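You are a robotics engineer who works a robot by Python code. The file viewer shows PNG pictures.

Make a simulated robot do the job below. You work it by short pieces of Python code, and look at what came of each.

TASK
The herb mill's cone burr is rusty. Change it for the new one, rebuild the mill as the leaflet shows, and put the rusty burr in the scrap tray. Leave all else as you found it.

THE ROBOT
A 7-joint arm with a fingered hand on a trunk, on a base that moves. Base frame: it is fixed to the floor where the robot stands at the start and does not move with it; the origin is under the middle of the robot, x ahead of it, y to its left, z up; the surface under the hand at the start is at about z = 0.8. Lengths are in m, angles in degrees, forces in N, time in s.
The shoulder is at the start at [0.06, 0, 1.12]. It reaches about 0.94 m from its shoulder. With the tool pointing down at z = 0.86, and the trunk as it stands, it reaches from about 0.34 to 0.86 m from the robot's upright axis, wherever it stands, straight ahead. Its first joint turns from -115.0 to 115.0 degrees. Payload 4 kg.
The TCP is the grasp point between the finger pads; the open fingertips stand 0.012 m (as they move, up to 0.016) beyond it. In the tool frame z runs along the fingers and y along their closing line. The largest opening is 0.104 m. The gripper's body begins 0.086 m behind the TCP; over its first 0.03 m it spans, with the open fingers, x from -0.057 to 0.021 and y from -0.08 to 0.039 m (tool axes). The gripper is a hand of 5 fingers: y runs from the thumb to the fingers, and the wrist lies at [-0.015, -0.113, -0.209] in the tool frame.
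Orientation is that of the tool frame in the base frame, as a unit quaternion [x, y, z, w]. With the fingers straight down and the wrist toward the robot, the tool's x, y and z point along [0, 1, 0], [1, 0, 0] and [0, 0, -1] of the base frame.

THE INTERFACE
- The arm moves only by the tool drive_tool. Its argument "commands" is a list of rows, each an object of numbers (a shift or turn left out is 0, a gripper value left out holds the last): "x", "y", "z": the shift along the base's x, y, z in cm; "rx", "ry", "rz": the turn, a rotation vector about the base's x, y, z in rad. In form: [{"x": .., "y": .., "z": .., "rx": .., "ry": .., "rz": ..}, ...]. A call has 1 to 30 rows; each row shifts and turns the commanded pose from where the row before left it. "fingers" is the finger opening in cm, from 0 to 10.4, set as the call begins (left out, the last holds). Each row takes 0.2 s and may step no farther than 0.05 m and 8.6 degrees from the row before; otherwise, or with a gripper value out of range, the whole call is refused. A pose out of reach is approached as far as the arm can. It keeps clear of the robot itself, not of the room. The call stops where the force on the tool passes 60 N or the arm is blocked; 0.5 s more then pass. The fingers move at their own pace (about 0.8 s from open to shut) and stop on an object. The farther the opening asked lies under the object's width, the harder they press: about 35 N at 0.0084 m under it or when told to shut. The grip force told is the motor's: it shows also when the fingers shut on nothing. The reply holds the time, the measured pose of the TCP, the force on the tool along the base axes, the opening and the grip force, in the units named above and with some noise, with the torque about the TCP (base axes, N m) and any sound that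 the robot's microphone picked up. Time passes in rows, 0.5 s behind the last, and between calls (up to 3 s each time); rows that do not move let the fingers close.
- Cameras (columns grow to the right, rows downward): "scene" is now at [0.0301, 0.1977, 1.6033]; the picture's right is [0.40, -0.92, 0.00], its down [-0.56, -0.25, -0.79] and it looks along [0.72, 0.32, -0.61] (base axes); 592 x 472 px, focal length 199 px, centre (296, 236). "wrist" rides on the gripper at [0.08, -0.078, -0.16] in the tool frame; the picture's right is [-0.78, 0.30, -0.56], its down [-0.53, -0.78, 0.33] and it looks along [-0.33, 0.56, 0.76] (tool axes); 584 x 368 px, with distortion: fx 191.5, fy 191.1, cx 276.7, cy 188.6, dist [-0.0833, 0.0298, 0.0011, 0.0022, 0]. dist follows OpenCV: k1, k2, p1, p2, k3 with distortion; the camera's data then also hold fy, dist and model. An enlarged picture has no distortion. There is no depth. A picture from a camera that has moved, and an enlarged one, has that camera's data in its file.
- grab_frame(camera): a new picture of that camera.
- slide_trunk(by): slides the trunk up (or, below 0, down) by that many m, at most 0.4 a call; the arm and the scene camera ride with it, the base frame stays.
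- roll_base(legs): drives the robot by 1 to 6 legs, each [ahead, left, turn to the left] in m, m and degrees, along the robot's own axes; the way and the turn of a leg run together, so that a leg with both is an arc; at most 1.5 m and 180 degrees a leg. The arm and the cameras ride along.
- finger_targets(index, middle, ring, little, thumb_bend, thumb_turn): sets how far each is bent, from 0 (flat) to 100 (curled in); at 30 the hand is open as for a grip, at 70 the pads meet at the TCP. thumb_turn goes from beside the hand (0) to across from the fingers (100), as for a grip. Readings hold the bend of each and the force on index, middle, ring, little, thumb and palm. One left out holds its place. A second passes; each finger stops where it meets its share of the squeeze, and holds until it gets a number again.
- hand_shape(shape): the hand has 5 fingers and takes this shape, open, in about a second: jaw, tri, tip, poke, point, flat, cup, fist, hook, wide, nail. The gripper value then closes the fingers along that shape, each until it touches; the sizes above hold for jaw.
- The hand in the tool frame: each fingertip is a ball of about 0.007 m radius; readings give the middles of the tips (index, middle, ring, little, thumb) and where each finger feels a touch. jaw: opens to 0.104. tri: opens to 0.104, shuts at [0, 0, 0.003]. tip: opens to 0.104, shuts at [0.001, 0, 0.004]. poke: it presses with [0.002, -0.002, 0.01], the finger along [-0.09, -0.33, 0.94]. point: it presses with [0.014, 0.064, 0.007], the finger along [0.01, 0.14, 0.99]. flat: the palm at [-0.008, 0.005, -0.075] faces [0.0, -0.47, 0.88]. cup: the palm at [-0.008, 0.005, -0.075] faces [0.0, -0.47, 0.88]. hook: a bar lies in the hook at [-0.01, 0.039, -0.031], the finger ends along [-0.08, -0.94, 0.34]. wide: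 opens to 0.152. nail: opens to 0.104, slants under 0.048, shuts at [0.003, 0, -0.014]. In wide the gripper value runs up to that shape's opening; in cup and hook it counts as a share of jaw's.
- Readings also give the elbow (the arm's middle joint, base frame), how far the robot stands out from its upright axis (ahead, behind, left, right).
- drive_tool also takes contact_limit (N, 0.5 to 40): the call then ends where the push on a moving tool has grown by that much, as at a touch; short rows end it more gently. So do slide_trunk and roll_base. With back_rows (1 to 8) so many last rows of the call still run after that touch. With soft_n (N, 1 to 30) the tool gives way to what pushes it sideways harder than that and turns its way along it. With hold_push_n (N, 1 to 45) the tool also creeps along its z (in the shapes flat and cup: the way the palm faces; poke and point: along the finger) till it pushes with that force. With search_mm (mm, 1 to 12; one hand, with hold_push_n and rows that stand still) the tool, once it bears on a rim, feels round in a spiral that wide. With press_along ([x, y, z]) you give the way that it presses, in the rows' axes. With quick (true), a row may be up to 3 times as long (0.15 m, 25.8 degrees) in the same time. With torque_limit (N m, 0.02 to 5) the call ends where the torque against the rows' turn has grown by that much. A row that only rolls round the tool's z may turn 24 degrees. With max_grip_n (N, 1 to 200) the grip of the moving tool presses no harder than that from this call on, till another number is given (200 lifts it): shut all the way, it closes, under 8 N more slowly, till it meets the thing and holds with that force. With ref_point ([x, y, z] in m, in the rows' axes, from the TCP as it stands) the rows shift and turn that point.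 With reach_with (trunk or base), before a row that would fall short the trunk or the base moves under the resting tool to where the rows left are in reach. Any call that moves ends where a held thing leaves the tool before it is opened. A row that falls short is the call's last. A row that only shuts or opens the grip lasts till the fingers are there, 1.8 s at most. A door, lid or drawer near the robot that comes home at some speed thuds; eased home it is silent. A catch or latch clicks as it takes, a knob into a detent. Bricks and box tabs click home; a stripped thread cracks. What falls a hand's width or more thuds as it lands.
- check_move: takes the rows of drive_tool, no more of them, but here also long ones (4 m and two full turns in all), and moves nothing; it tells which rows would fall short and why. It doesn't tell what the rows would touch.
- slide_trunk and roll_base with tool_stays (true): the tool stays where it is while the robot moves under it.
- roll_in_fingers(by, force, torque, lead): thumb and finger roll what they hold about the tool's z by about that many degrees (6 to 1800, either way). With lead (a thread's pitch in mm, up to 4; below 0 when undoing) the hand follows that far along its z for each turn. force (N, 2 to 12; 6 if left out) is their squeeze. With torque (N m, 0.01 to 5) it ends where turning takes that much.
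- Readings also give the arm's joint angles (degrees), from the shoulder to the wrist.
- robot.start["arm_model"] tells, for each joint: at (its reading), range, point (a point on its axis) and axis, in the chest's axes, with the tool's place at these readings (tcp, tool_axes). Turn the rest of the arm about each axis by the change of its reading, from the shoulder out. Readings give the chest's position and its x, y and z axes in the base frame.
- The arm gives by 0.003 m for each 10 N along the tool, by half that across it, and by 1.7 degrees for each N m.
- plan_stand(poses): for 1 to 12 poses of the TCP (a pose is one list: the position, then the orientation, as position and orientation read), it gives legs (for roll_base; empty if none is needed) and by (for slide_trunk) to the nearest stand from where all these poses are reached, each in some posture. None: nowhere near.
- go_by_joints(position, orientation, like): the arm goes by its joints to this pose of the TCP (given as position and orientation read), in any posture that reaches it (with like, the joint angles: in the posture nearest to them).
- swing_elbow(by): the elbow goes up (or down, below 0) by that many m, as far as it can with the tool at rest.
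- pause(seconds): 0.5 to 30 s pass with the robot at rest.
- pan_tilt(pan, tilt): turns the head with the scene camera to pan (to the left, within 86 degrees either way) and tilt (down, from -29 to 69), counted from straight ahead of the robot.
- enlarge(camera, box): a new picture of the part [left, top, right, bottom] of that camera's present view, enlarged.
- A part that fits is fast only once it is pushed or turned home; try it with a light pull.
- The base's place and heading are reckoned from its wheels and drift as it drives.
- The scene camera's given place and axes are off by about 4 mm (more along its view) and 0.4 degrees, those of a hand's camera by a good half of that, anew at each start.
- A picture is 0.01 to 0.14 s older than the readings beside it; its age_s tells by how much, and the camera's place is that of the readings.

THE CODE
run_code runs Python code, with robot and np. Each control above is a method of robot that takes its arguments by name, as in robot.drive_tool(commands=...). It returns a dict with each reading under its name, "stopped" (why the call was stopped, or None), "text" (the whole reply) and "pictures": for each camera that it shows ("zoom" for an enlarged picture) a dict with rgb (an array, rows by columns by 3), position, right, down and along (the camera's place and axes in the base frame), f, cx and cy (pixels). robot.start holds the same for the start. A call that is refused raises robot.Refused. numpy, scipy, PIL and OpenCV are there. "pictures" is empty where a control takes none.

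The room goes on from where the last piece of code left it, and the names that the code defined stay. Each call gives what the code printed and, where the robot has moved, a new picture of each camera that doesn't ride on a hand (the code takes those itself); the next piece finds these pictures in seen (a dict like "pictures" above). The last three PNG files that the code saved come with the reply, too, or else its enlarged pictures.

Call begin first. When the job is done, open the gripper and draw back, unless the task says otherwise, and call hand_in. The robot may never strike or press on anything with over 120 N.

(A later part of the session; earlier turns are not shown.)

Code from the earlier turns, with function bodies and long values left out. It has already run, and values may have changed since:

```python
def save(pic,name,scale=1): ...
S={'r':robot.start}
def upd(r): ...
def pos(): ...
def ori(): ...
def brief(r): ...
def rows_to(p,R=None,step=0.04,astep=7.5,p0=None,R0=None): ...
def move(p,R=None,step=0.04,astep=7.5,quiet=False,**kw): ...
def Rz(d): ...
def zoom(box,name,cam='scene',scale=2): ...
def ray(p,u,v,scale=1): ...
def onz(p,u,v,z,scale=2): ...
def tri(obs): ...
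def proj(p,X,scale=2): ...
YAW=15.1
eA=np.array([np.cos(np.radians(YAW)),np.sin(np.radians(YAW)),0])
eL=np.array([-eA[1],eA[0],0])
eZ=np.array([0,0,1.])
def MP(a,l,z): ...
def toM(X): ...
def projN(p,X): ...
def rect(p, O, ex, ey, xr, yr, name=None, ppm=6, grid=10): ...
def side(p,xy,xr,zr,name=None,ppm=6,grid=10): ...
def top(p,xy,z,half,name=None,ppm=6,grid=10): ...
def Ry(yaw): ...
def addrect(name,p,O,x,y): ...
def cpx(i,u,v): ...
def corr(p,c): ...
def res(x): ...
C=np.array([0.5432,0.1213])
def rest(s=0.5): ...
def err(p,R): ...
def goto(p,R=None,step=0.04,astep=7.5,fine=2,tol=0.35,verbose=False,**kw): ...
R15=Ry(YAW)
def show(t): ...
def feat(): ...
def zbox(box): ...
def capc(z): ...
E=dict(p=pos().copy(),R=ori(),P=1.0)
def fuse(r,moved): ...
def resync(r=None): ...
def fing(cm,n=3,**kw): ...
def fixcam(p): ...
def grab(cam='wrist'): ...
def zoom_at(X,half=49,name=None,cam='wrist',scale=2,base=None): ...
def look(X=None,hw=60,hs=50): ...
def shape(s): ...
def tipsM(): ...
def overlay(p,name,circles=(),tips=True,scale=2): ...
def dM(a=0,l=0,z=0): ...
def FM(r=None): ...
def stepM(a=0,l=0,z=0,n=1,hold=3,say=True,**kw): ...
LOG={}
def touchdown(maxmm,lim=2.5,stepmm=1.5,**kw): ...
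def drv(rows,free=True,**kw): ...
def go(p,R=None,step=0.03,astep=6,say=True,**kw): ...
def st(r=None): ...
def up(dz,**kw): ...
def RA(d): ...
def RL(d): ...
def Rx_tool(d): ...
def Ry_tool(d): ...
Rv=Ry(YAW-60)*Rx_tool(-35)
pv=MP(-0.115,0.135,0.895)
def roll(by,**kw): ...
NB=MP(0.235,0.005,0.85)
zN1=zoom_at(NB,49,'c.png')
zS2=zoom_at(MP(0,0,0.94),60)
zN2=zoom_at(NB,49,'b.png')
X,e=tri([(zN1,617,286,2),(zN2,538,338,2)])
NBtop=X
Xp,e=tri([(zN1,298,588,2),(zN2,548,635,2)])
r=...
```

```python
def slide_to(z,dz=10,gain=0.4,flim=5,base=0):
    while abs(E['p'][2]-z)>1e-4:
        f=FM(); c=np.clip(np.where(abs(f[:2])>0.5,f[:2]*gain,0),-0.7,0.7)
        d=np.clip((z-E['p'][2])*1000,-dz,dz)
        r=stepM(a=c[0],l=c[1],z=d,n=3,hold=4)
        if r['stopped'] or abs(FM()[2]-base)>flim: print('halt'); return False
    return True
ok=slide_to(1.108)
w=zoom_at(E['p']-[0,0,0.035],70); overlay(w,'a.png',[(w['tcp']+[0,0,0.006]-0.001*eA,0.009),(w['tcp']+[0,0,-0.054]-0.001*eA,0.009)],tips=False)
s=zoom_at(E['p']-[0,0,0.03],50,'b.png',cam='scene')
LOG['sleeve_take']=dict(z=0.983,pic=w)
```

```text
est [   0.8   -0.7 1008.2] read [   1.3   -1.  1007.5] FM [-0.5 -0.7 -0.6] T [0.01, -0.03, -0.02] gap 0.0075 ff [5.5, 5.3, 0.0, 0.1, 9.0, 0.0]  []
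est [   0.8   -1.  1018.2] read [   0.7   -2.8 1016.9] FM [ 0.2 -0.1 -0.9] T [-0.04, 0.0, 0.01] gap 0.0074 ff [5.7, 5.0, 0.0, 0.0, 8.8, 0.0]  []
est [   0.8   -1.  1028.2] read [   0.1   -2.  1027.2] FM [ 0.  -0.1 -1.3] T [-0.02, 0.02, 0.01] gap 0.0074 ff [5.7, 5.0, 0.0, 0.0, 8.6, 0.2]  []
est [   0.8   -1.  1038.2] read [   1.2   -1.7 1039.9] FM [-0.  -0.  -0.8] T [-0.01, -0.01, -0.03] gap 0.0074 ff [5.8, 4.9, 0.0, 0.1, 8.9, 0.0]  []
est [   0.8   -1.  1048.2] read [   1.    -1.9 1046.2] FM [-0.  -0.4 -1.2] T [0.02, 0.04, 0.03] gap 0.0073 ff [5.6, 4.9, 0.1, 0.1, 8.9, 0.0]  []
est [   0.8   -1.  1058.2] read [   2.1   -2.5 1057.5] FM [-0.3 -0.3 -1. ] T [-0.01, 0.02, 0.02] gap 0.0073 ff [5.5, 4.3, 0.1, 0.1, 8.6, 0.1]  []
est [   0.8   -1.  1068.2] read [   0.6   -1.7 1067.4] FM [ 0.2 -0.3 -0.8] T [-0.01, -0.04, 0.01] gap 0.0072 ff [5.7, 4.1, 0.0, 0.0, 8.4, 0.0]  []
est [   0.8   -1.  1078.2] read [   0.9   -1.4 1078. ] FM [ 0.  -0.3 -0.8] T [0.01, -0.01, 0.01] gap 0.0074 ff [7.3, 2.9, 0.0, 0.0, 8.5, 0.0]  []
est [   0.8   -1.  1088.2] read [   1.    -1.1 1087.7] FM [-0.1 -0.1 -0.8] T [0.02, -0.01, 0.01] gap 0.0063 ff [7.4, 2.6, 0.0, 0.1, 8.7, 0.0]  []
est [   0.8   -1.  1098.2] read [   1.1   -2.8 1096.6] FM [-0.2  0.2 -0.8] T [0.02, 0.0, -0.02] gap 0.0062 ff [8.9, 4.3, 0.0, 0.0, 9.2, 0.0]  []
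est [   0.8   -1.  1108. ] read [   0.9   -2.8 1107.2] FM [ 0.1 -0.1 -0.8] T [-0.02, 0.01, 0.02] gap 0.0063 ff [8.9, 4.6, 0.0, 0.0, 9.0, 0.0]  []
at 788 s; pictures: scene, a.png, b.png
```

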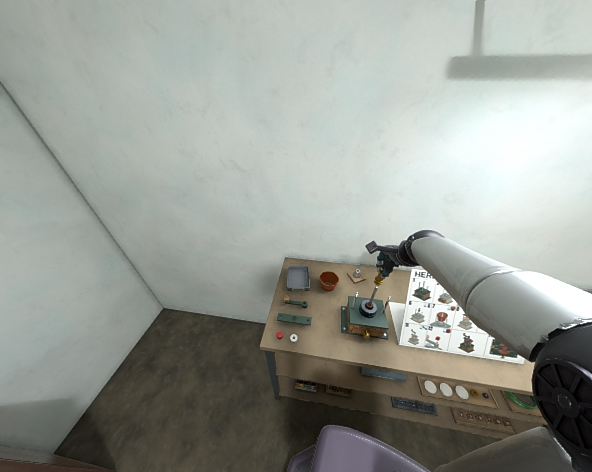

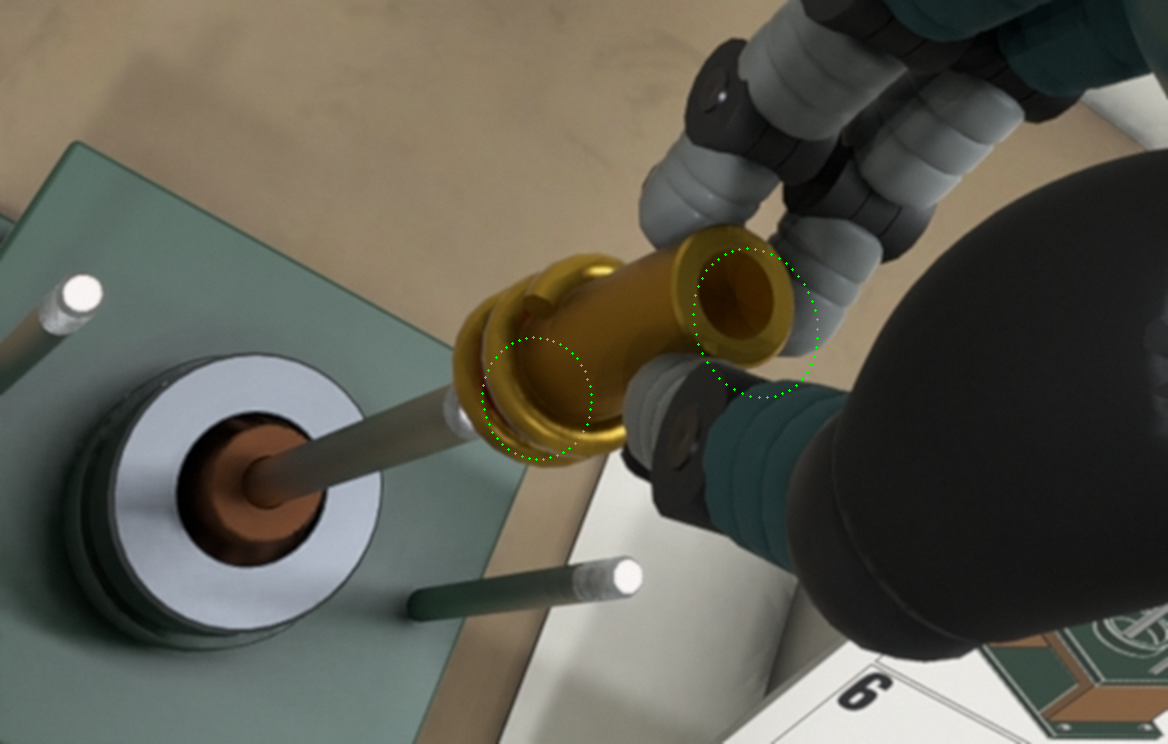

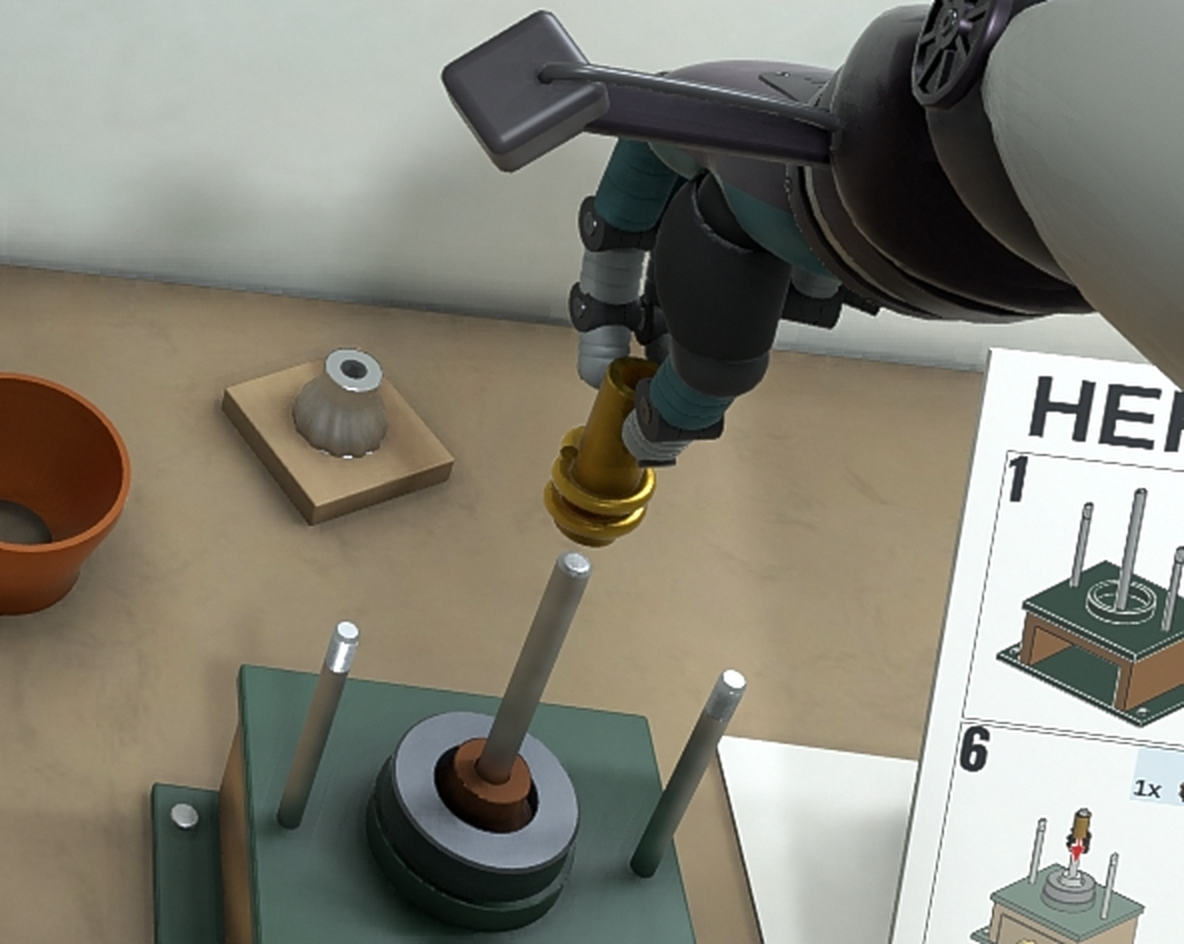

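```python
for i in range(3):
    r=rest(1.0); print(r['finger_gap'],r['finger forces'],np.array(r['fingertips'])[[0,1,4]].round(4).tolist(),r['touch'])
w2=zoom_at(E['p']-[0,0,0.035],70)
def toolpt(p,u,v,zt,scale=2):
    o,d=ray(p,u,v,scale); o=p['Rtool'].inv().apply(o-p['tcp']); d=p['Rtool'].inv().apply(d)
    return (o+d*(zt-o[2])/d[2])*1000
print('top centre in tool',toolpt(w,735,296,-0.006),toolpt(w,735,296,-0.004))
overlay(w2,'a.png',[(w2['tcp']+[0,0,0.006]-0.001*eA,0.009),(w2['tcp']+[0,0,-0.054]-0.001*eA,0.009)],tips=True)
```

```text
0.0067 [9.0, 4.3, 0.0, 0.0, 9.3, 0.1] [[0.0084, 0.012, 0.004], [-0.0091, 0.0082, 0.0041], [0.0001, -0.0128, 0.0037]] [[0.0083, 0.0089, 0.0046], [-0.0043, 0.0052, 0.0049], None, None, [0.0021, -0.0078, 0.0034]]
0.0077 [9.0, 3.7, 0.0, 0.1, 9.1, 0.1] [[0.0084, 0.012, 0.004], [-0.0091, 0.0082, 0.0041], [0.0014, -0.0133, 0.0027]] [[0.0079, 0.0072, 0.0046], [-0.0041, 0.0063, 0.0048], None, None, [0.0028, -0.0083, 0.0028]]
0.0066 [8.7, 4.0, 0.0, 0.0, 8.9, 0.1] [[0.0084, 0.012, 0.004], [-0.0091, 0.0082, 0.0041], [0.0014, -0.0133, 0.0027]] [[0.0081, 0.0072, 0.0033], [-0.0048, 0.0055, 0.0048], None, None, [0.0023, -0.0082, 0.0026]]
top centre in tool [ 3.9527  0.4062 -6.    ] [ 2.9589  1.4142 -4.    ]
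at 791 s; pictures: scene, a.png
```

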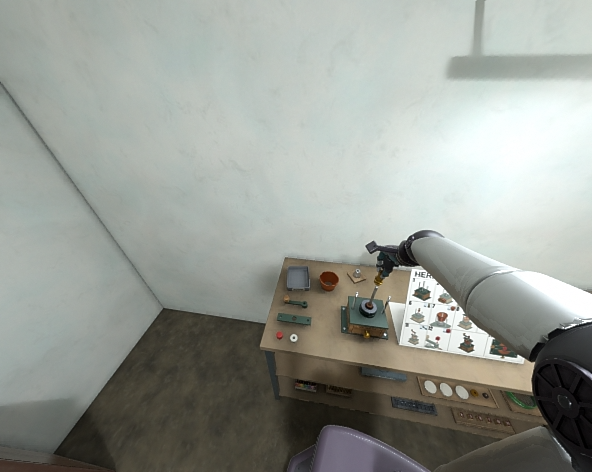

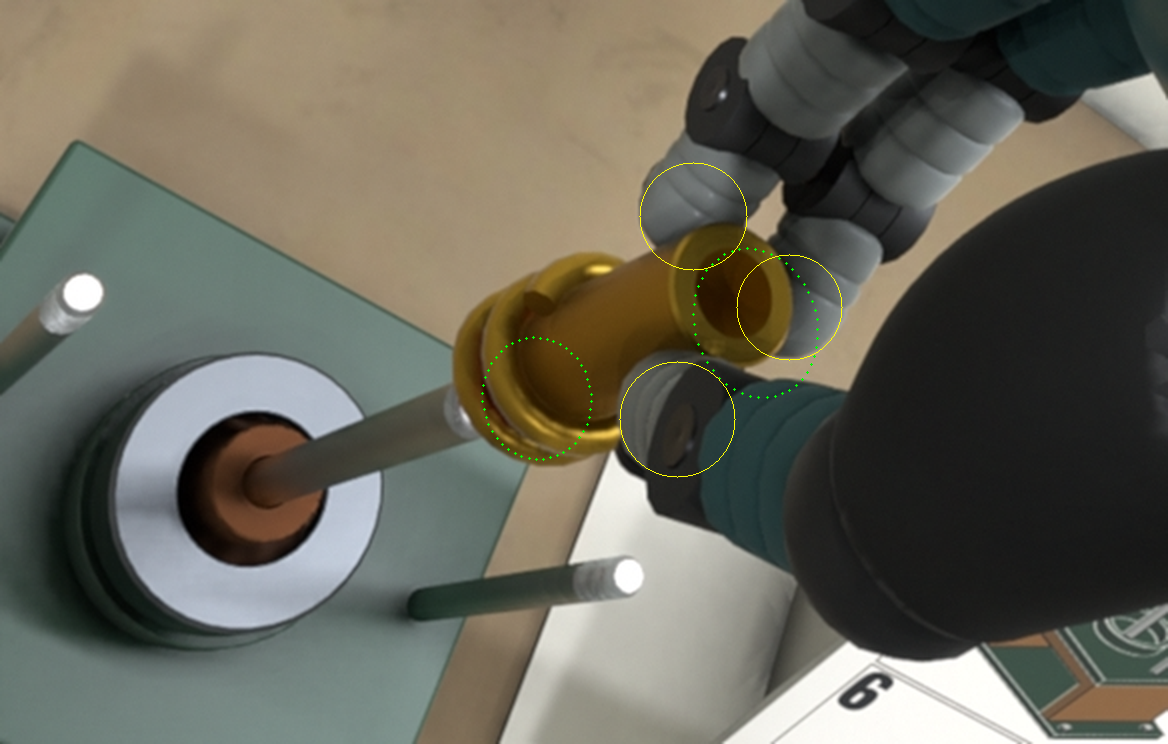

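```python
go(MP(0.035,0.17,1.11),step=0.015)
go(MP(0.035,0.17,0.90),step=0.015,say=False); go(MP(0.035,0.17,0.868),step=0.008)
r=touchdown(24,lim=2.5,stepmm=1); rest(); st()
LOG['sleeve_park']=E['p'].copy()
w=zoom_at(E['p']-[0,0,0.025],70); overlay(w,'a.png',[(w['tcp']+[0,0,0.006]-0.001*eA,0.009),(w['tcp']+[0,0,-0.054]-0.001*eA,0.009)],tips=False)
s=zoom_at(E['p']-[0,0,0.03],50,'b.png',cam='scene')
```

```text
est [  35.3  169.5 1109.5] read [  35.9  168.5 1108.5] FM [ 0.1 -0.3 -0.7] T [-0.02, 0.0, 0.01] gap 0.0074 gf 9.3 ff [8.7, 4.7, 0.1, 0.0, 9.0, 0.0] 
est [ 34.7 169.9 868.1] read [ 33.9 169.7 868.6] FM [ 0.1 -0.  -1.1] T [0.0, 0.02, -0.01] gap 0.007 gf 9.7 ff [8.6, 3.6, 0.0, 0.1, 8.9, 0.1] 
est [ 34.7 169.9 855.5] read [ 34.5 169.6 855.5] FM [-0.4  0.  -1. ] T [0.02, -0.03, 0.04] gap 0.0076 gf 10.3 ff [8.7, 4.9, 0.0, 0.0, 9.0, 0.0] ['stopped in row 15: the force on the tool changed by as much as was asked; the commanded pose now lies on the r']
est [ 34.7 169.9 855.5] read [ 34.1 169.3 855.3] FM [-0.   0.2  0.1] T [-0.03, -0.05, 0.0] gap 0.0076 gf 9.8 ff [8.8, 4.7, 0.1, 0.1, 8.9, 0.1]
at 804 s; pictures: scene, a.png, b.png
```

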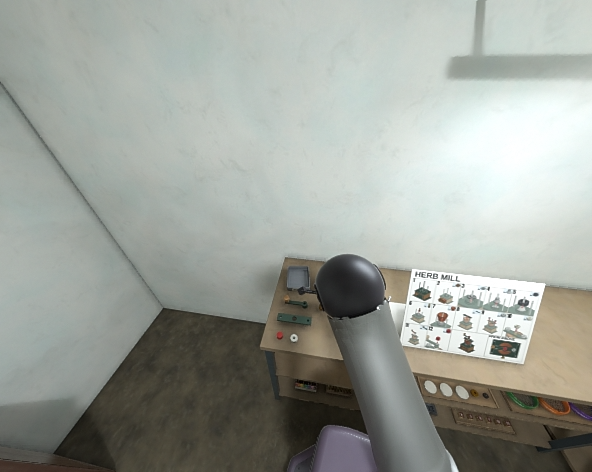

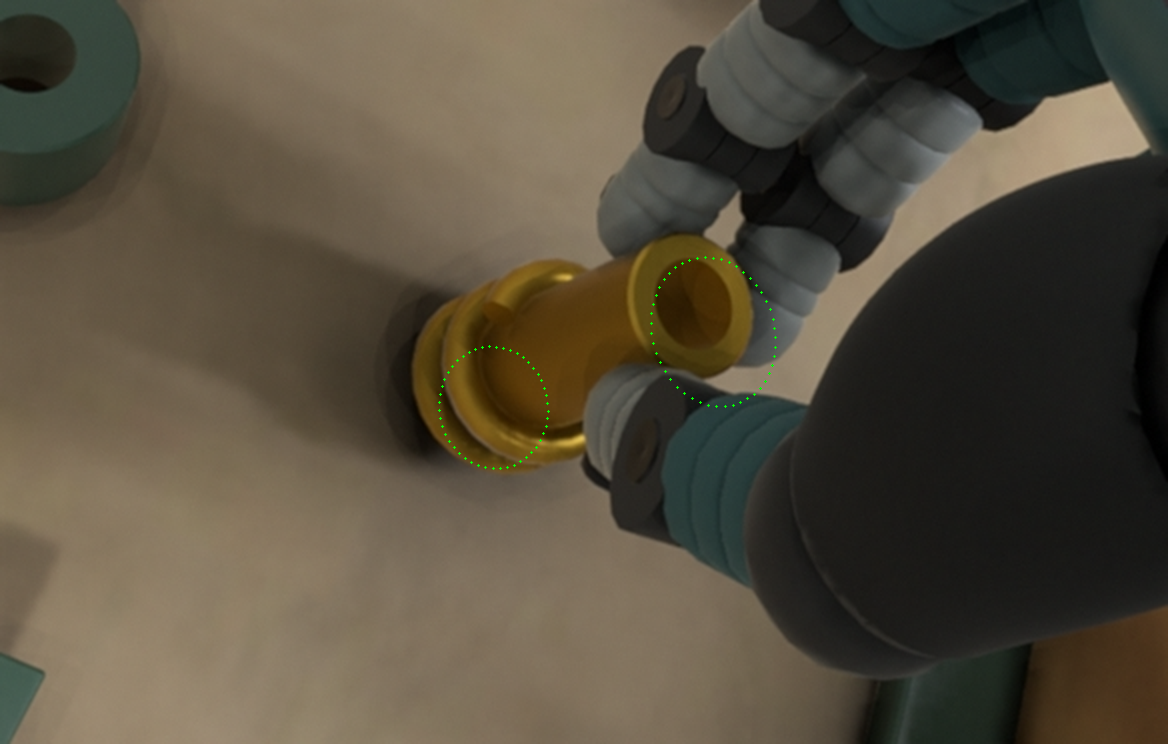

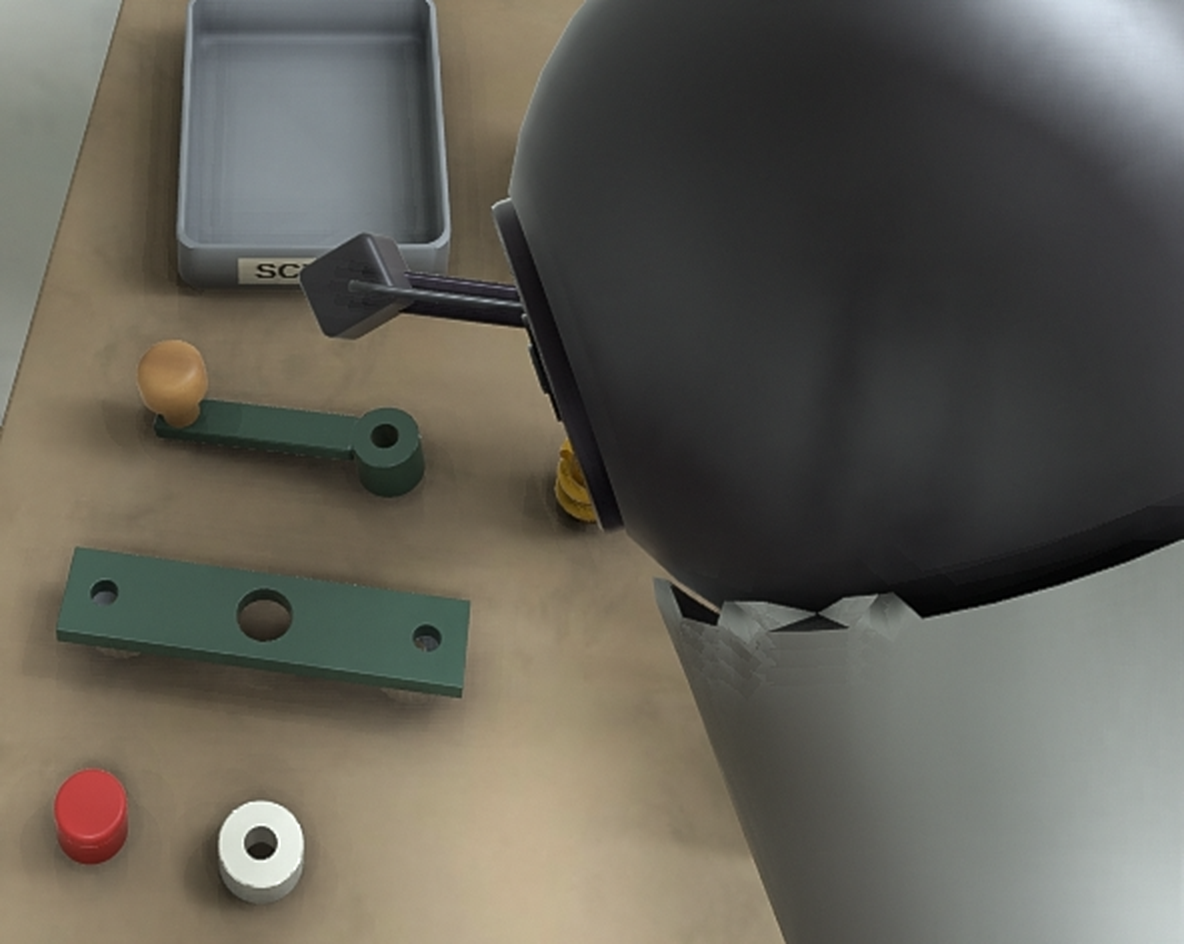

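```python
r=fing(0,4,max_grip_n=3); st()
r=fing(1.9,3); st(); r=fing(3.6,3); st()
up(0.02,step=0.005,say=False); up(0.05,step=0.02)
w=zoom_at(LOG['sleeve_park']-[0,0,0.02],60,'a.png')
go(MP(0.035,0.17,1.10),say=False)
```

```text
est [ 34.7 169.9 855.5] read [ 33.9 169.2 855.5] FM [-0.2  0.1  0.9] T [0.01, -0.02, 0.0] gap 0.0076 gf 3.6 ff [3.7, 1.6, 0.0, 0.1, 3.3, 0.0] 
est [ 34.7 169.9 855.5] read [ 34.  169.2 855.2] FM [-0.1  0.1  0.3] T [-0.01, 0.04, 0.03] gap 0.0196 gf 0.2 ff [0.0, 0.1, 0.0, 0.1, 0.0, 0.0] 
est [ 34.7 169.9 855.5] read [ 34.  169.2 855.2] FM [ 0.  -0.1  0.1] T [0.0, 0.0, -0.01] gap 0.036 gf 0.0 ff [0.0, 0.0, 0.0, 0.0, 0.1, 0.0] 
est [ 34.5 171.  925.6] read [ 33.8 171.7 925.9] FM [-0.3 -0.1  0.1] T [-0.01, -0.01, -0.02] gap 0.0362 gf 0.1 ff [0.0, 0.1, 0.0, 0.1, 0.0, 0.0]
at 813 s; pictures: scene, a.png
```

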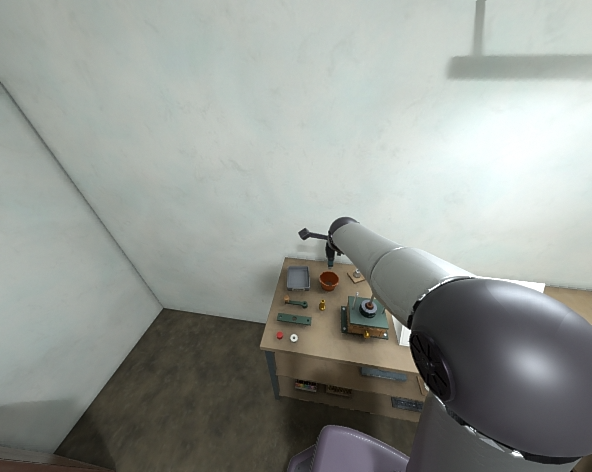

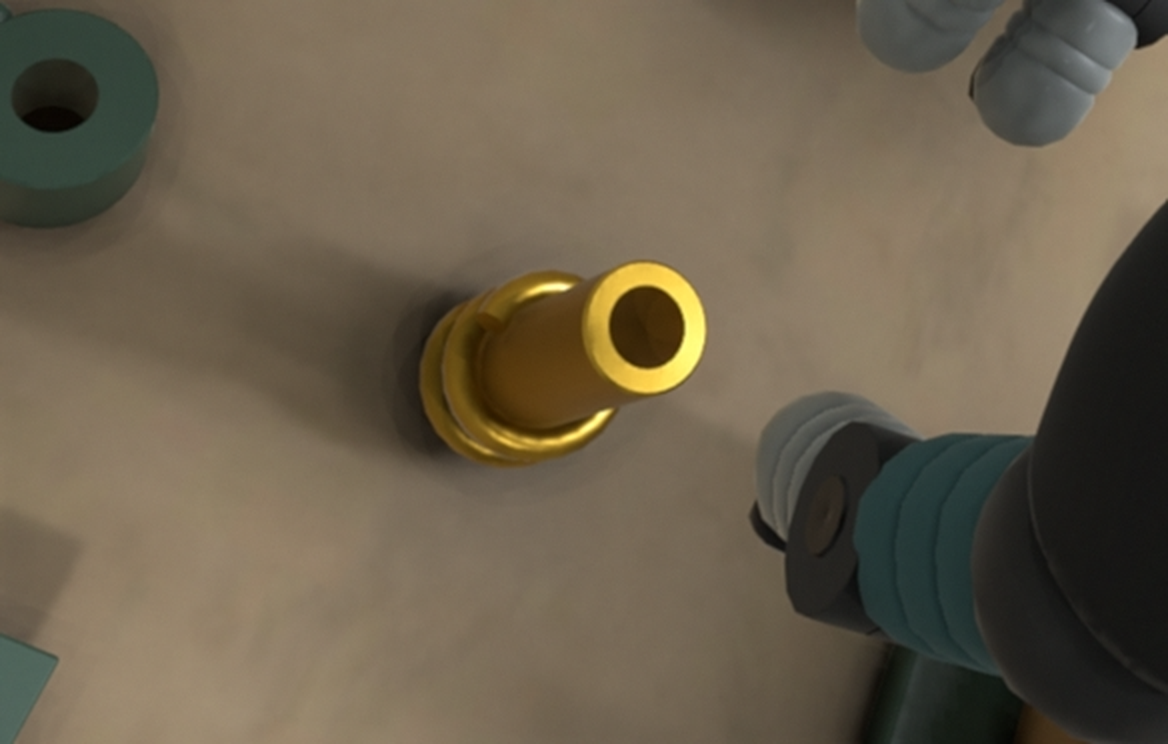

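```python
head=np.array(seen['scene']['position'])
ph=np.array([0.42,0.22,1.17])
d=head-ph; d/=np.linalg.norm(d)
yw=np.degrees(np.arctan2(d[1],d[0]))-90; th=np.degrees(np.arcsin(d[2]))
Rh=Ry(yw)*Ry_tool(th)
print(yw,th,Rh.apply([1,0,0]),d)
print(robot.check_move(commands=rows_to(ph,Rh,p0=E['p'],R0=E['R']))['text'])
```

```text
-266.94320593645307 47.960512201080086 [-0.6687 -0.0357  0.7427] [-0.6687 -0.0357  0.7427]
every row is in reach
fingertips at the last pose, as now bent (base frame): [[0.41, 0.244, 1.174], [0.422, 0.245, 1.161], [0.479, 0.216, 1.189], [0.491, 0.215, 1.185], [0.419, 0.193, 1.168]]
at 813 s; pictures: scene
```

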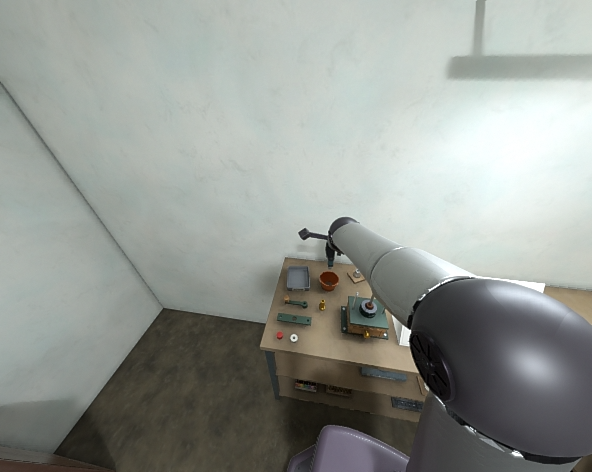

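```python
go(MP(-0.05,0.13,1.17),R15,say=False)
go(ph,Rh); print(S['r']['joint angles'],S['r']['elbow'])
def handpic(name):
    s=zoom_at(E['p']+E['R'].apply([0,-0.01,-0.05]),55,cam='scene')
    rect(s,E['p'],E['R'].apply([0,1,0]),E['R'].apply([0,0,-1]),(-100,90),(-20,150),name,ppm=5.5,grid=10); return s
fing(6.6,3); h1=handpic('a.png'); print(np.array(S['r']['fingertips'])*1000)
shape('tip'); fing(6.6,3); h2=handpic('b.png'); print(np.array(S['r']['fingertips'])*1000)
fing(2.2,3); h3=handpic('c.png'); print(np.array(S['r']['fingertips'])*1000)
```

```text
est [ -93.4  127.5 1169.9] read [ -94.1  128.  1169.6] FM [-0.  -0.1 -0. ] T [0.02, 0.04, 0.02] gap 0.0362 gf 0.1 ff [0.0, 0.0, 0.0, 0.0, 0.0, 0.0] 
[-20.5, 35.3, -14.2, 72.7, 52.0, 112.1, -67.8] [0.2486, 0.0741, 1.4042]
[[  8.8  40.1   4.2]
 [ -9.4  40.4   4.4]
 [-24.8  -6.4 -55.8]
 [-36.8  -8.2 -61.4]
 [ -0.7 -40.9   3.3]]
[[ -0.5  40.4   3.9]
 [ -9.6  -4.2 -47. ]
 [-24.8  -6.4 -55.8]
 [-36.6  -8.  -61.5]
 [ -0.2 -40.7   2.6]]
[[  0.6  18.5   3.7]
 [ -9.1  -4.3 -48.2]
 [-24.8  -6.4 -55.8]
 [-36.8  -8.5 -61.6]
 [ -0.4 -20.2   2.6]]
at 826 s; pictures: scene, a.png, b.png, c.png
```

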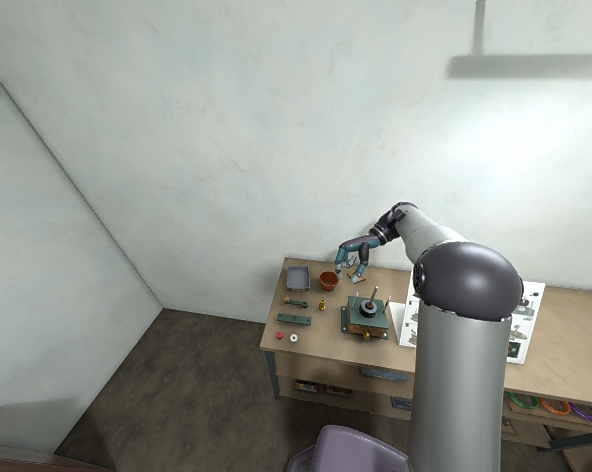

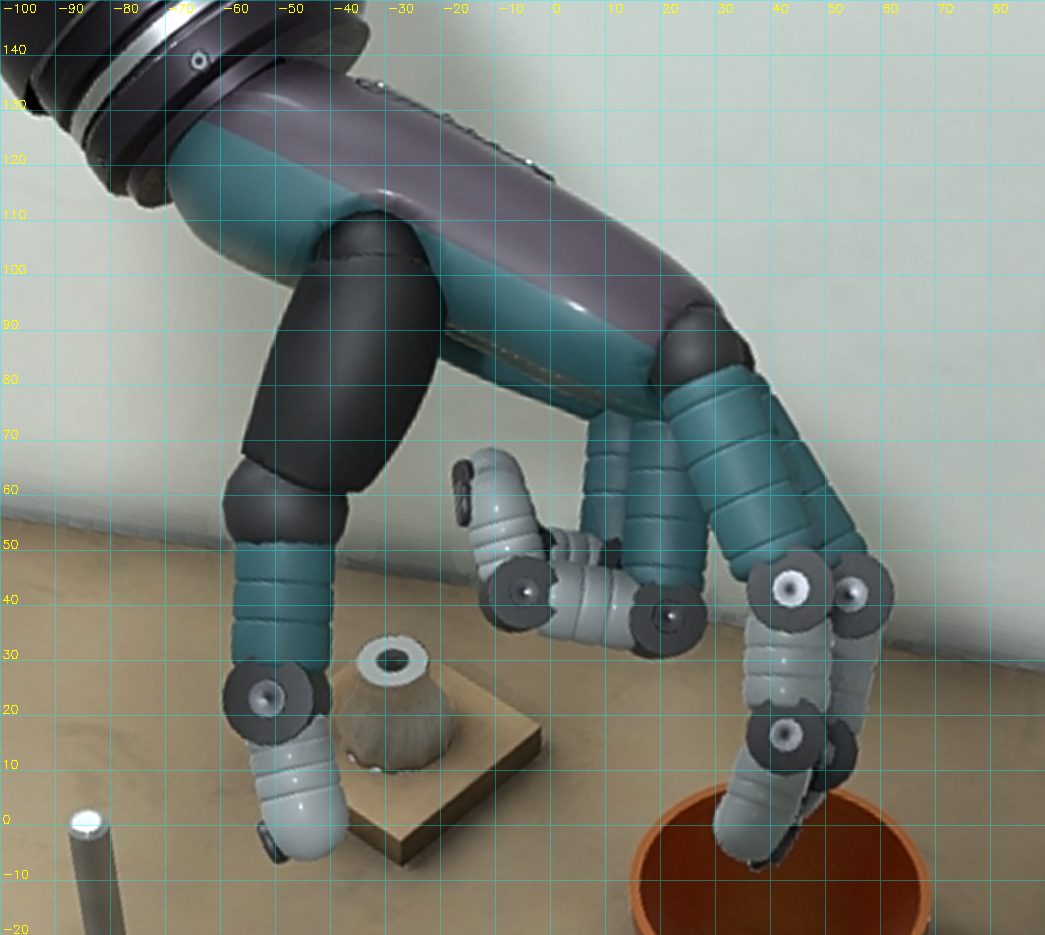

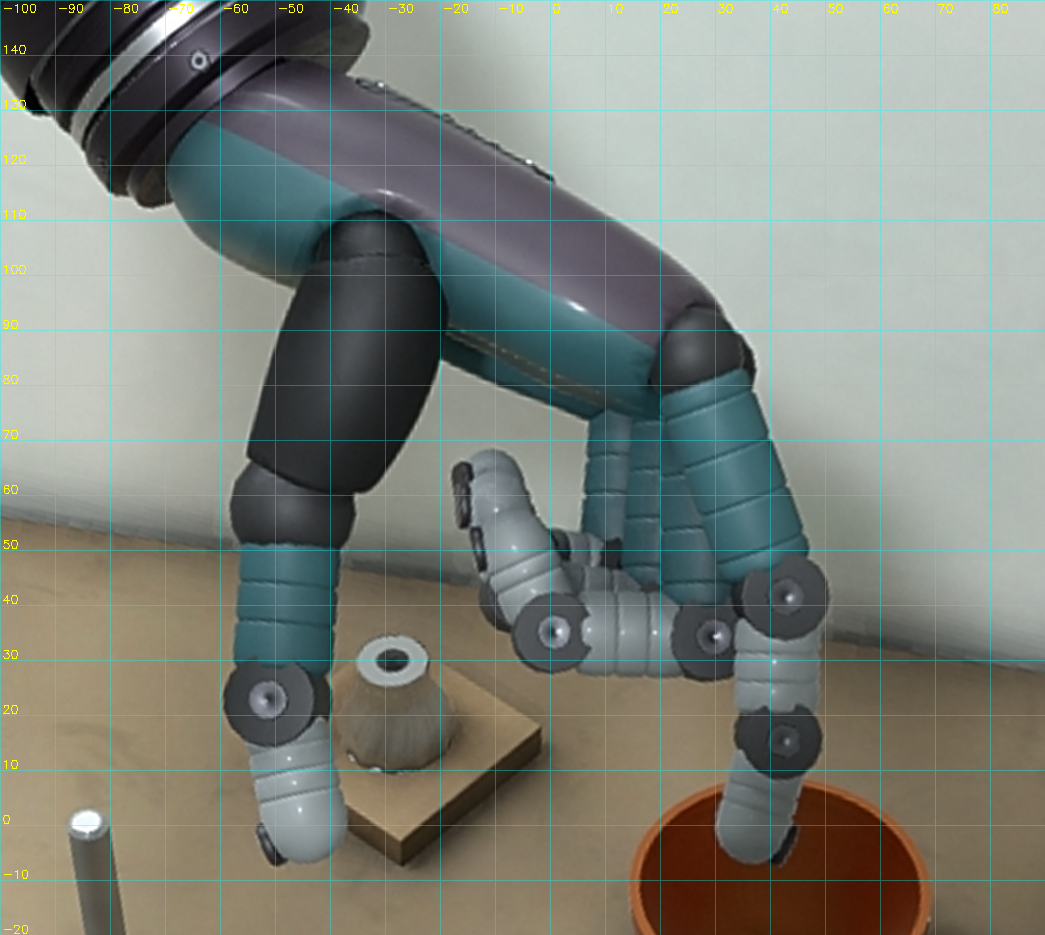

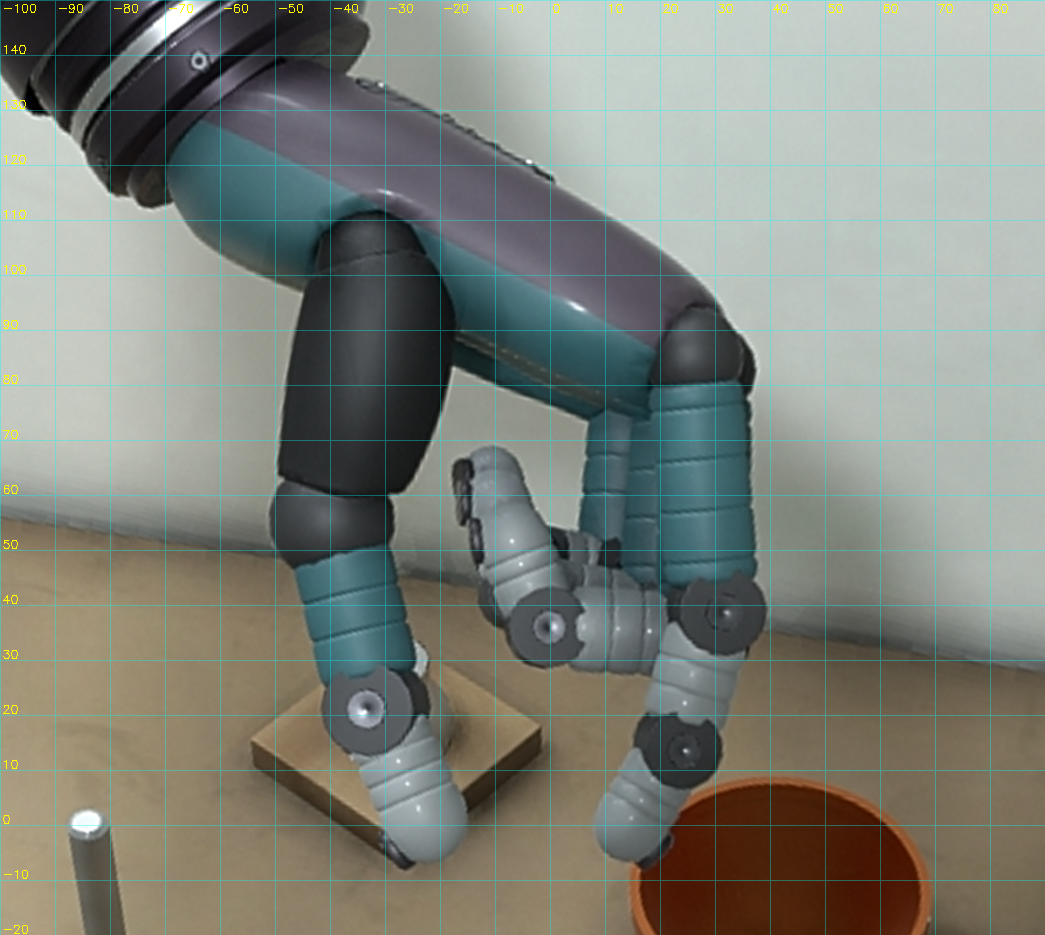

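```python
def handmodel(shape,g):
    # g opening in mm; capsules (p0,p1,r) in tool mm
    d=(g-66)/2
    caps={}
    def chain(n,P,rs):
        for i in range(len(P)-1): caps[n+str(i)]=(np.array(P[i],float),np.array(P[i+1],float),rs[i])
    if shape=='tri':
        chain('idx',[(9,40.3+d,4),(10,46.5+0.83*d,-12.5),(11,47.5+0.53*d,-39),(13,32,-82)],[7.3,8,9.5])
        chain('mid',[(-9,40.4+d,4.4),(-9,53+0.83*d,-9.5),(-8.5,58.5+0.53*d,-38),(-8,33,-82)],[7.3,8,9.5])
    else:
        chain('idx',[(0,40.3+d,4),(2,46+0.83*d,-11.5),(5.5,46.5+0.53*d,-37.5),(13,32,-82)],[7.3,8,9.5])
        chain('mid',[(-9,-4,-47),(-9,4,-31),(-9,33,-30),(-8,33,-82)],[7.3,8,9.5])
    chain('rng',[(-25,-6.4,-56),(-25,-2,-38),(-25,25,-34),(-27,26,-82)],[7.3,8,9])
    chain('lit',[(-37,-8,-61),(-38,-5,-46),(-41,14,-44),(-46,16,-85)],[7,7.5,8.5])
    chain('thb',[(0,-41-d,3),(0,-46-0.8*d,-19),(2,-44-0.4*d,-53),(6,-29,-97)],[8,9.5,14.5])
    for k,x in enumerate([9,-17,-43]): caps['palm%d'%k]=(np.array([x,22,-86.]),np.array([x,-50,-117.]),15)
    caps['wrist']=(np.array([-15,-65,-130.]),np.array([-15,-113,-209.]),42)
    caps['cam']=(np.array([20,-78,-150.]),np.array([80,-78,-160.]),20)
    return caps
def clearance(shape,g,R,p,obst,skip=()):
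    out=[]
    for n,(a,b,r) in handmodel(shape,g).items():
        P=(a+np.linspace(0,1,12)[:,None]*(b-a))/1000; W=p+R.apply(P); Mx=(W-MP(0,0,0))@np.array([eA,eL,eZ]).T*1000
        for on,o in obst.items():
            if (n,on) in skip: continue
            if o[0]=='cyl':
                _,ca,cl,rad,z0,z1=o; dr=np.hypot(Mx[:,0]-ca,Mx[:,1]-cl)-rad; dz=np.maximum(Mx[:,2]-z1,z0-Mx[:,2])
                dd=np.hypot(np.maximum(dr,0),np.maximum(dz,0))+np.minimum(np.maximum(dr,dz),0)
            else:
                lo,hi=np.array(o[1]),np.array(o[2]); q=np.maximum(lo-Mx,Mx-hi); dd=np.linalg.norm(np.maximum(q,0),axis=1)+np.minimum(q.max(1),0)
            out.append((round(float(dd.min()-r),1),n,on))
    return sorted(out)
MILL=dict(postL=('cyl',0,57,4,884,991),postR=('cyl',0,-57,4,884,991),spindle=('cyl',0,0,5,884,1035),collar=('cyl',0,0,32,884,898),plate=('box',(-60,-70,800),(60,70,884)),bench=('box',(-161,-900,700),(330,400,800.5)))
def Rt(psi,th): return Ry(YAW-90+psi)*Ry_tool(th)
print(Rt(0,30).inv().apply([0,0,1]))
def tcp_for(G,R,off=(0,0,0.0037)): return np.array(G)-R.apply(off)
for shape_,g,zg,ob in [('tri',68,909,dict(MILL,ring=('cyl',0,0,29.5,890,918))),('tip',68,909,dict(MILL,ring=('cyl',0,0,29.5,890,918))),('tip',36,923,MILL),('tri',36,923,MILL)]:
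    print(shape_,g)
    res_=[]
    for th in [25,30,35,40,45,50]:
        best=[]
        for psi in range(-30,31,3):
            R=Rt(psi,th); cl=min(clearance(shape_,g,R,tcp_for(MP(0,0,(zg+h)/1000),R),ob,skip=[(f,o) for f in ('idx0','mid0','thb0','idx1','thb1') for o in ('ring',)])[0] for h in (0,30,70))
            best.append((cl,psi))
        print('  ',th,max(best))
```

```text
[ 0.5    0.    -0.866]
tri 68
   25 ((-2.4, 'idx1', 'postR'), -3)
   30 ((-2.1, 'idx1', 'postR'), -3)
   35 ((-1.3, 'thb1', 'postL'), -6)
   40 ((-0.4, 'thb1', 'postL'), -6)
   45 ((0.4, 'thb0', 'postL'), -6)
   50 ((1.1, 'idx1', 'postR'), -3)
tip 68
   25 ((0.5, 'idx2', 'postR'), 30)
   30 ((-0.3, 'idx1', 'postR'), 0)
   35 ((0.8, 'thb1', 'postL'), -3)
   40 ((1.3, 'thb0', 'postL'), -3)
   45 ((1.3, 'mid1', 'ring'), 0)
   50 ((-0.9, 'mid1', 'ring'), 3)
tip 36
   25 ((8.7, 'idx2', 'postR'), 0)
   30 ((10.9, 'thb1', 'postL'), -3)
   35 ((12.4, 'idx1', 'postR'), 0)
   40 ((12.9, 'idx1', 'postR'), 0)
   45 ((13.0, 'idx0', 'spindle'), 0)
   50 ((13.0, 'idx0', 'spindle'), 0)
tri 36
   25 ((7.1, 'idx2', 'postR'), -3)
   30 ((9.4, 'thb2', 'postL'), -6)
   35 ((10.8, 'idx1', 'postR'), -3)
   40 ((11.4, 'mid0', 'collar'), -3)
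   45 ((10.8, 'mid0', 'collar'), -3)
   50 ((10.4, 'mid0', 'collar'), 0)
at 826 s; pictures: none, as the robot has not moved
```

```python
def fastclear(shape,g,R,p,obst,hs=(0,25,50,75),skip=()):
    caps=handmodel(shape,g); N=list(caps); t=np.linspace(0,1,8)[:,None]
    P=np.concatenate([caps[n][0]+t*(caps[n][1]-caps[n][0]) for n in N])/1000; rr=np.repeat([caps[n][2] for n in N],8); nn=np.repeat(N,8)
    M0_=(p+R.apply(P)-MP(0,0,0))@np.array([eA,eL,eZ]).T*1000; best=(99,)
    for h in hs:
        Mx=M0_+[0,0,h]
        for on,o in obst.items():
            if o[0]=='cyl':
                _,ca,cl,rad,z0,z1=o; dr=np.hypot(Mx[:,0]-ca,Mx[:,1]-cl)-rad; dz=np.maximum(Mx[:,2]-z1,z0-Mx[:,2])
                dd=np.hypot(np.maximum(dr,0),np.maximum(dz,0))+np.minimum(np.maximum(dr,dz),0)
            else:
                lo,hi=np.array(o[1]),np.array(o[2]); q=np.maximum(lo-Mx,Mx-hi); dd=np.linalg.norm(np.maximum(q,0),axis=1)+np.minimum(q.max(1),0)
            dd=dd-rr
            for f,oo in skip:
                if oo==on: dd=np.where(nn==f,99,dd)
            k=dd.argmin()
            if dd[k]<best[0]: best=(round(float(dd[k]),1),str(nn[k]),on,h)
    return best
ob=dict(MILL,ring=('cyl',0,0,29.5,890,918))
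for shape_ in ['tri','tip']:
    fs=('idx0','thb0','idx1','thb1')+(('mid0','mid1') if shape_=='tri' else ())
    skip=[(f,o) for f in fs for o in ('ring','collar')]
    out=[]
    for psi in range(-180,180,6):
        b=[]
        for th in [16,19,22,25,28,32,36,40,45,50]:
            for phi in [-6,0,6]:
                R=Ry(YAW-90+psi)*Ry_tool(th)*Rx_tool(phi)
                b.append((fastclear(shape_,68,R,tcp_for(MP(0,0,0.910),R),ob,skip=skip),th,phi))
        out.append((max(b),psi))
    print(shape_)
    for o in sorted(out,reverse=True)[:14]: print('  ',o)
```

```text
tri
   (((5.2, 'palm0', 'spindle', 0), 19, 6), 120)
   (((5.2, 'palm0', 'spindle', 0), 19, 6), -60)
   (((4.9, 'thb2', 'postR', 0), 19, 6), 126)
   (((4.9, 'thb2', 'postL', 0), 19, 6), -54)
   (((4.9, 'palm1', 'postR', 0), 19, 6), 114)
   (((4.9, 'palm1', 'postL', 0), 19, 6), -66)
   (((3.3, 'thb2', 'postR', 0), 19, 6), 132)
   (((3.3, 'thb2', 'postL', 0), 19, 6), -48)
   (((2.5, 'palm1', 'postR', 0), 19, 6), 108)
   (((2.5, 'palm1', 'postL', 0), 19, 6), -72)
   (((1.4, 'thb2', 'postR', 0), 19, 6), 138)
   (((1.4, 'thb2', 'postL', 0), 19, 6), -42)
   (((0.8, 'thb0', 'postR', 50), 50, 6), 168)
   (((0.8, 'thb0', 'postR', 0), 50, -6), -180)
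tip
   (((5.8, 'mid2', 'postR', 0), 22, -6), 36)
   (((5.8, 'mid2', 'postL', 0), 22, -6), -144)
   (((5.2, 'palm0', 'spindle', 0), 19, 6), 120)
   (((5.2, 'palm0', 'spindle', 0), 19, 6), -60)
   (((4.9, 'thb2', 'postR', 0), 19, 6), 126)
   (((4.9, 'thb2', 'postL', 0), 19, 6), -54)
   (((4.9, 'palm1', 'postR', 0), 19, 6), 114)
   (((4.9, 'palm1', 'postL', 0), 19, 6), -66)
   (((4.3, 'idx2', 'postR', 25), 22, -6), 30)
   (((4.3, 'idx2', 'postL', 25), 22, -6), -150)
   (((3.5, 'mid2', 'postR', 0), 22, -6), 42)
   (((3.5, 'mid2', 'postL', 0), 22, -6), -138)
   (((3.3, 'thb2', 'postR', 0), 19, 6), 132)
   (((3.3, 'thb2', 'postL', 0), 19, 6), -48)
at 826 s; pictures: none, as the robot has not moved
```

```python
skip=[(f,o) for f in ('idx0','thb0','idx1','thb1','mid0','mid1') for o in ('ring','collar')]
for g,zg,o_ in [(72,0.9105,ob),(36,0.923,MILL),(20,0.923,MILL)]:
  for phi in [0,3,6]:
    out=[]
    for psi in range(96,141,3):
        for th in [17,18,19,20,21,22,24]:
            R=Ry(YAW-90+psi)*Ry_tool(th)*Rx_tool(phi)
            out.append((fastclear('tri',g,R,tcp_for(MP(0,0,zg),R),o_,skip=skip),psi,th))
    print(g,phi,sorted(out,reverse=True)[:3])
RR=Ry(YAW+30)*Ry_tool(19)*Rx_tool(3)
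print(clearance('tri',72,RR,tcp_for(MP(0,0,0.9105),RR),ob)[:14])
for t in [(9,33.5,4),(-9,33.5,4.4),(0,-35,3)]: print((toM(tcp_for(MP(0,0,0.9105),RR)+RR.apply(np.array(t)/1000))*1000).round(1))
```

```text
72 0 [((3.6, 'palm0', 'spindle', 0), 126, 19), ((2.6, 'palm1', 'postR', 0), 123, 19), ((2.5, 'thb2', 'postR', 0), 126, 20)]
72 3 [((4.4, 'thb2', 'postR', 0), 126, 19), ((4.4, 'palm0', 'spindle', 0), 123, 19), ((4.4, 'palm0', 'spindle', 0), 120, 19)]
72 6 [((6.4, 'palm1', 'postR', 0), 117, 20), ((5.8, 'thb2', 'postR', 0), 120, 20), ((5.3, 'thb2', 'postR', 0), 117, 21)]
36 0 [((8.5, 'lit0', 'postR', 0), 117, 22), ((7.0, 'palm0', 'spindle', 0), 120, 21), ((7.0, 'palm0', 'spindle', 0), 117, 21)]
36 3 [((8.7, 'lit0', 'postR', 0), 114, 22), ((7.7, 'thb2', 'postR', 0), 117, 22), ((7.6, 'palm0', 'spindle', 0), 117, 21)]
36 6 [((9.0, 'lit0', 'postR', 0), 111, 22), ((8.7, 'palm0', 'spindle', 0), 114, 21), ((8.7, 'palm0', 'spindle', 0), 111, 21)]
20 0 [((5.0, 'thb0', 'spindle', 0), 126, 20), ((5.0, 'thb0', 'spindle', 0), 123, 21), ((5.0, 'thb0', 'spindle', 0), 123, 20)]
20 3 [((5.0, 'thb0', 'spindle', 75), 114, 24), ((5.0, 'thb0', 'spindle', 75), 111, 24), ((4.9, 'thb0', 'spindle', 0), 129, 20)]
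20 6 [((4.9, 'thb0', 'spindle', 75), 138, 20), ((4.9, 'thb0', 'spindle', 75), 135, 20), ((4.9, 'thb0', 'spindle', 75), 132, 20)]
[(4.4, 'palm0', 'spindle'), (4.7, 'palm1', 'postR'), (6.4, 'mid0', 'collar'), (6.4, 'thb0', 'ring'), (7.1, 'thb2', 'postR'), (7.2, 'mid0', 'ring'), (7.4, 'idx0', 'ring'), (9.6, 'wrist', 'postR'), (10.5, 'idx0', 'collar'), (11.4, 'thb0', 'collar'), (12.1, 'palm2', 'postR'), (13.5, 'mid0', 'plate'), (13.8, 'lit0', 'postR'), (14.3, 'idx1', 'ring')]
[ 24.4  24.7 911.5]
[ 32.8  10.  905.3]
[-29.8 -18.2 912.9]
at 826 s; pictures: none, as the robot has not moved
```

```python
RR=Ry(YAW+31)*Ry_tool(19.5)*Rx_tool(4)
shape('tri'); fing(7.6,2)
go(MP(-0.05,0.10,1.15),R15,say=False)
go(tcp_for(MP(0,0,1.10),RR),RR,say=False)
go(tcp_for(MP(0,0,1.06),RR),RR,say=False)
go(tcp_for(MP(0,0,1.00),RR),RR,say=False,step=0.01)
go(tcp_for(MP(0,0,0.97),RR),RR,step=0.01)
r=go(tcp_for(MP(0,0,0.935),RR),RR,step=0.005,contact_limit=2.5)
print(S['r']['joint angles'],S['r']['elbow'])
w=zoom_at(E['p']+[0,0,0.03],110,'a.png'); s=zoom_at(E['p']+[0,0,0.04],50,'b.png',cam='scene')
```

```text
est [  0.8  -1.  973.6] read [  0.7  -1.4 974.3] FM [ 0.3 -0.2  0.1] T [0.0, 0.0, 0.02] gap 0.0764 gf 0.1 ff [0.1, 0.1, 0.0, 0.0, 0.0, 0.0] 
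est [  1.   -0.7 938.3] read [  1.7   0.2 937.7] FM [-0.1  0.5 -0.8] T [0.01, 0.03, 0.03] gap 0.0764 gf 0.1 ff [0.1, 0.1, 0.0, 0.0, 0.0, 0.0] 
[-9.3, 40.8, -15.5, 95.3, 63.4, 54.4, -85.7] [0.2877, 0.0367, 1.3851]
at 840 s; pictures: scene, a.png, b.png
```

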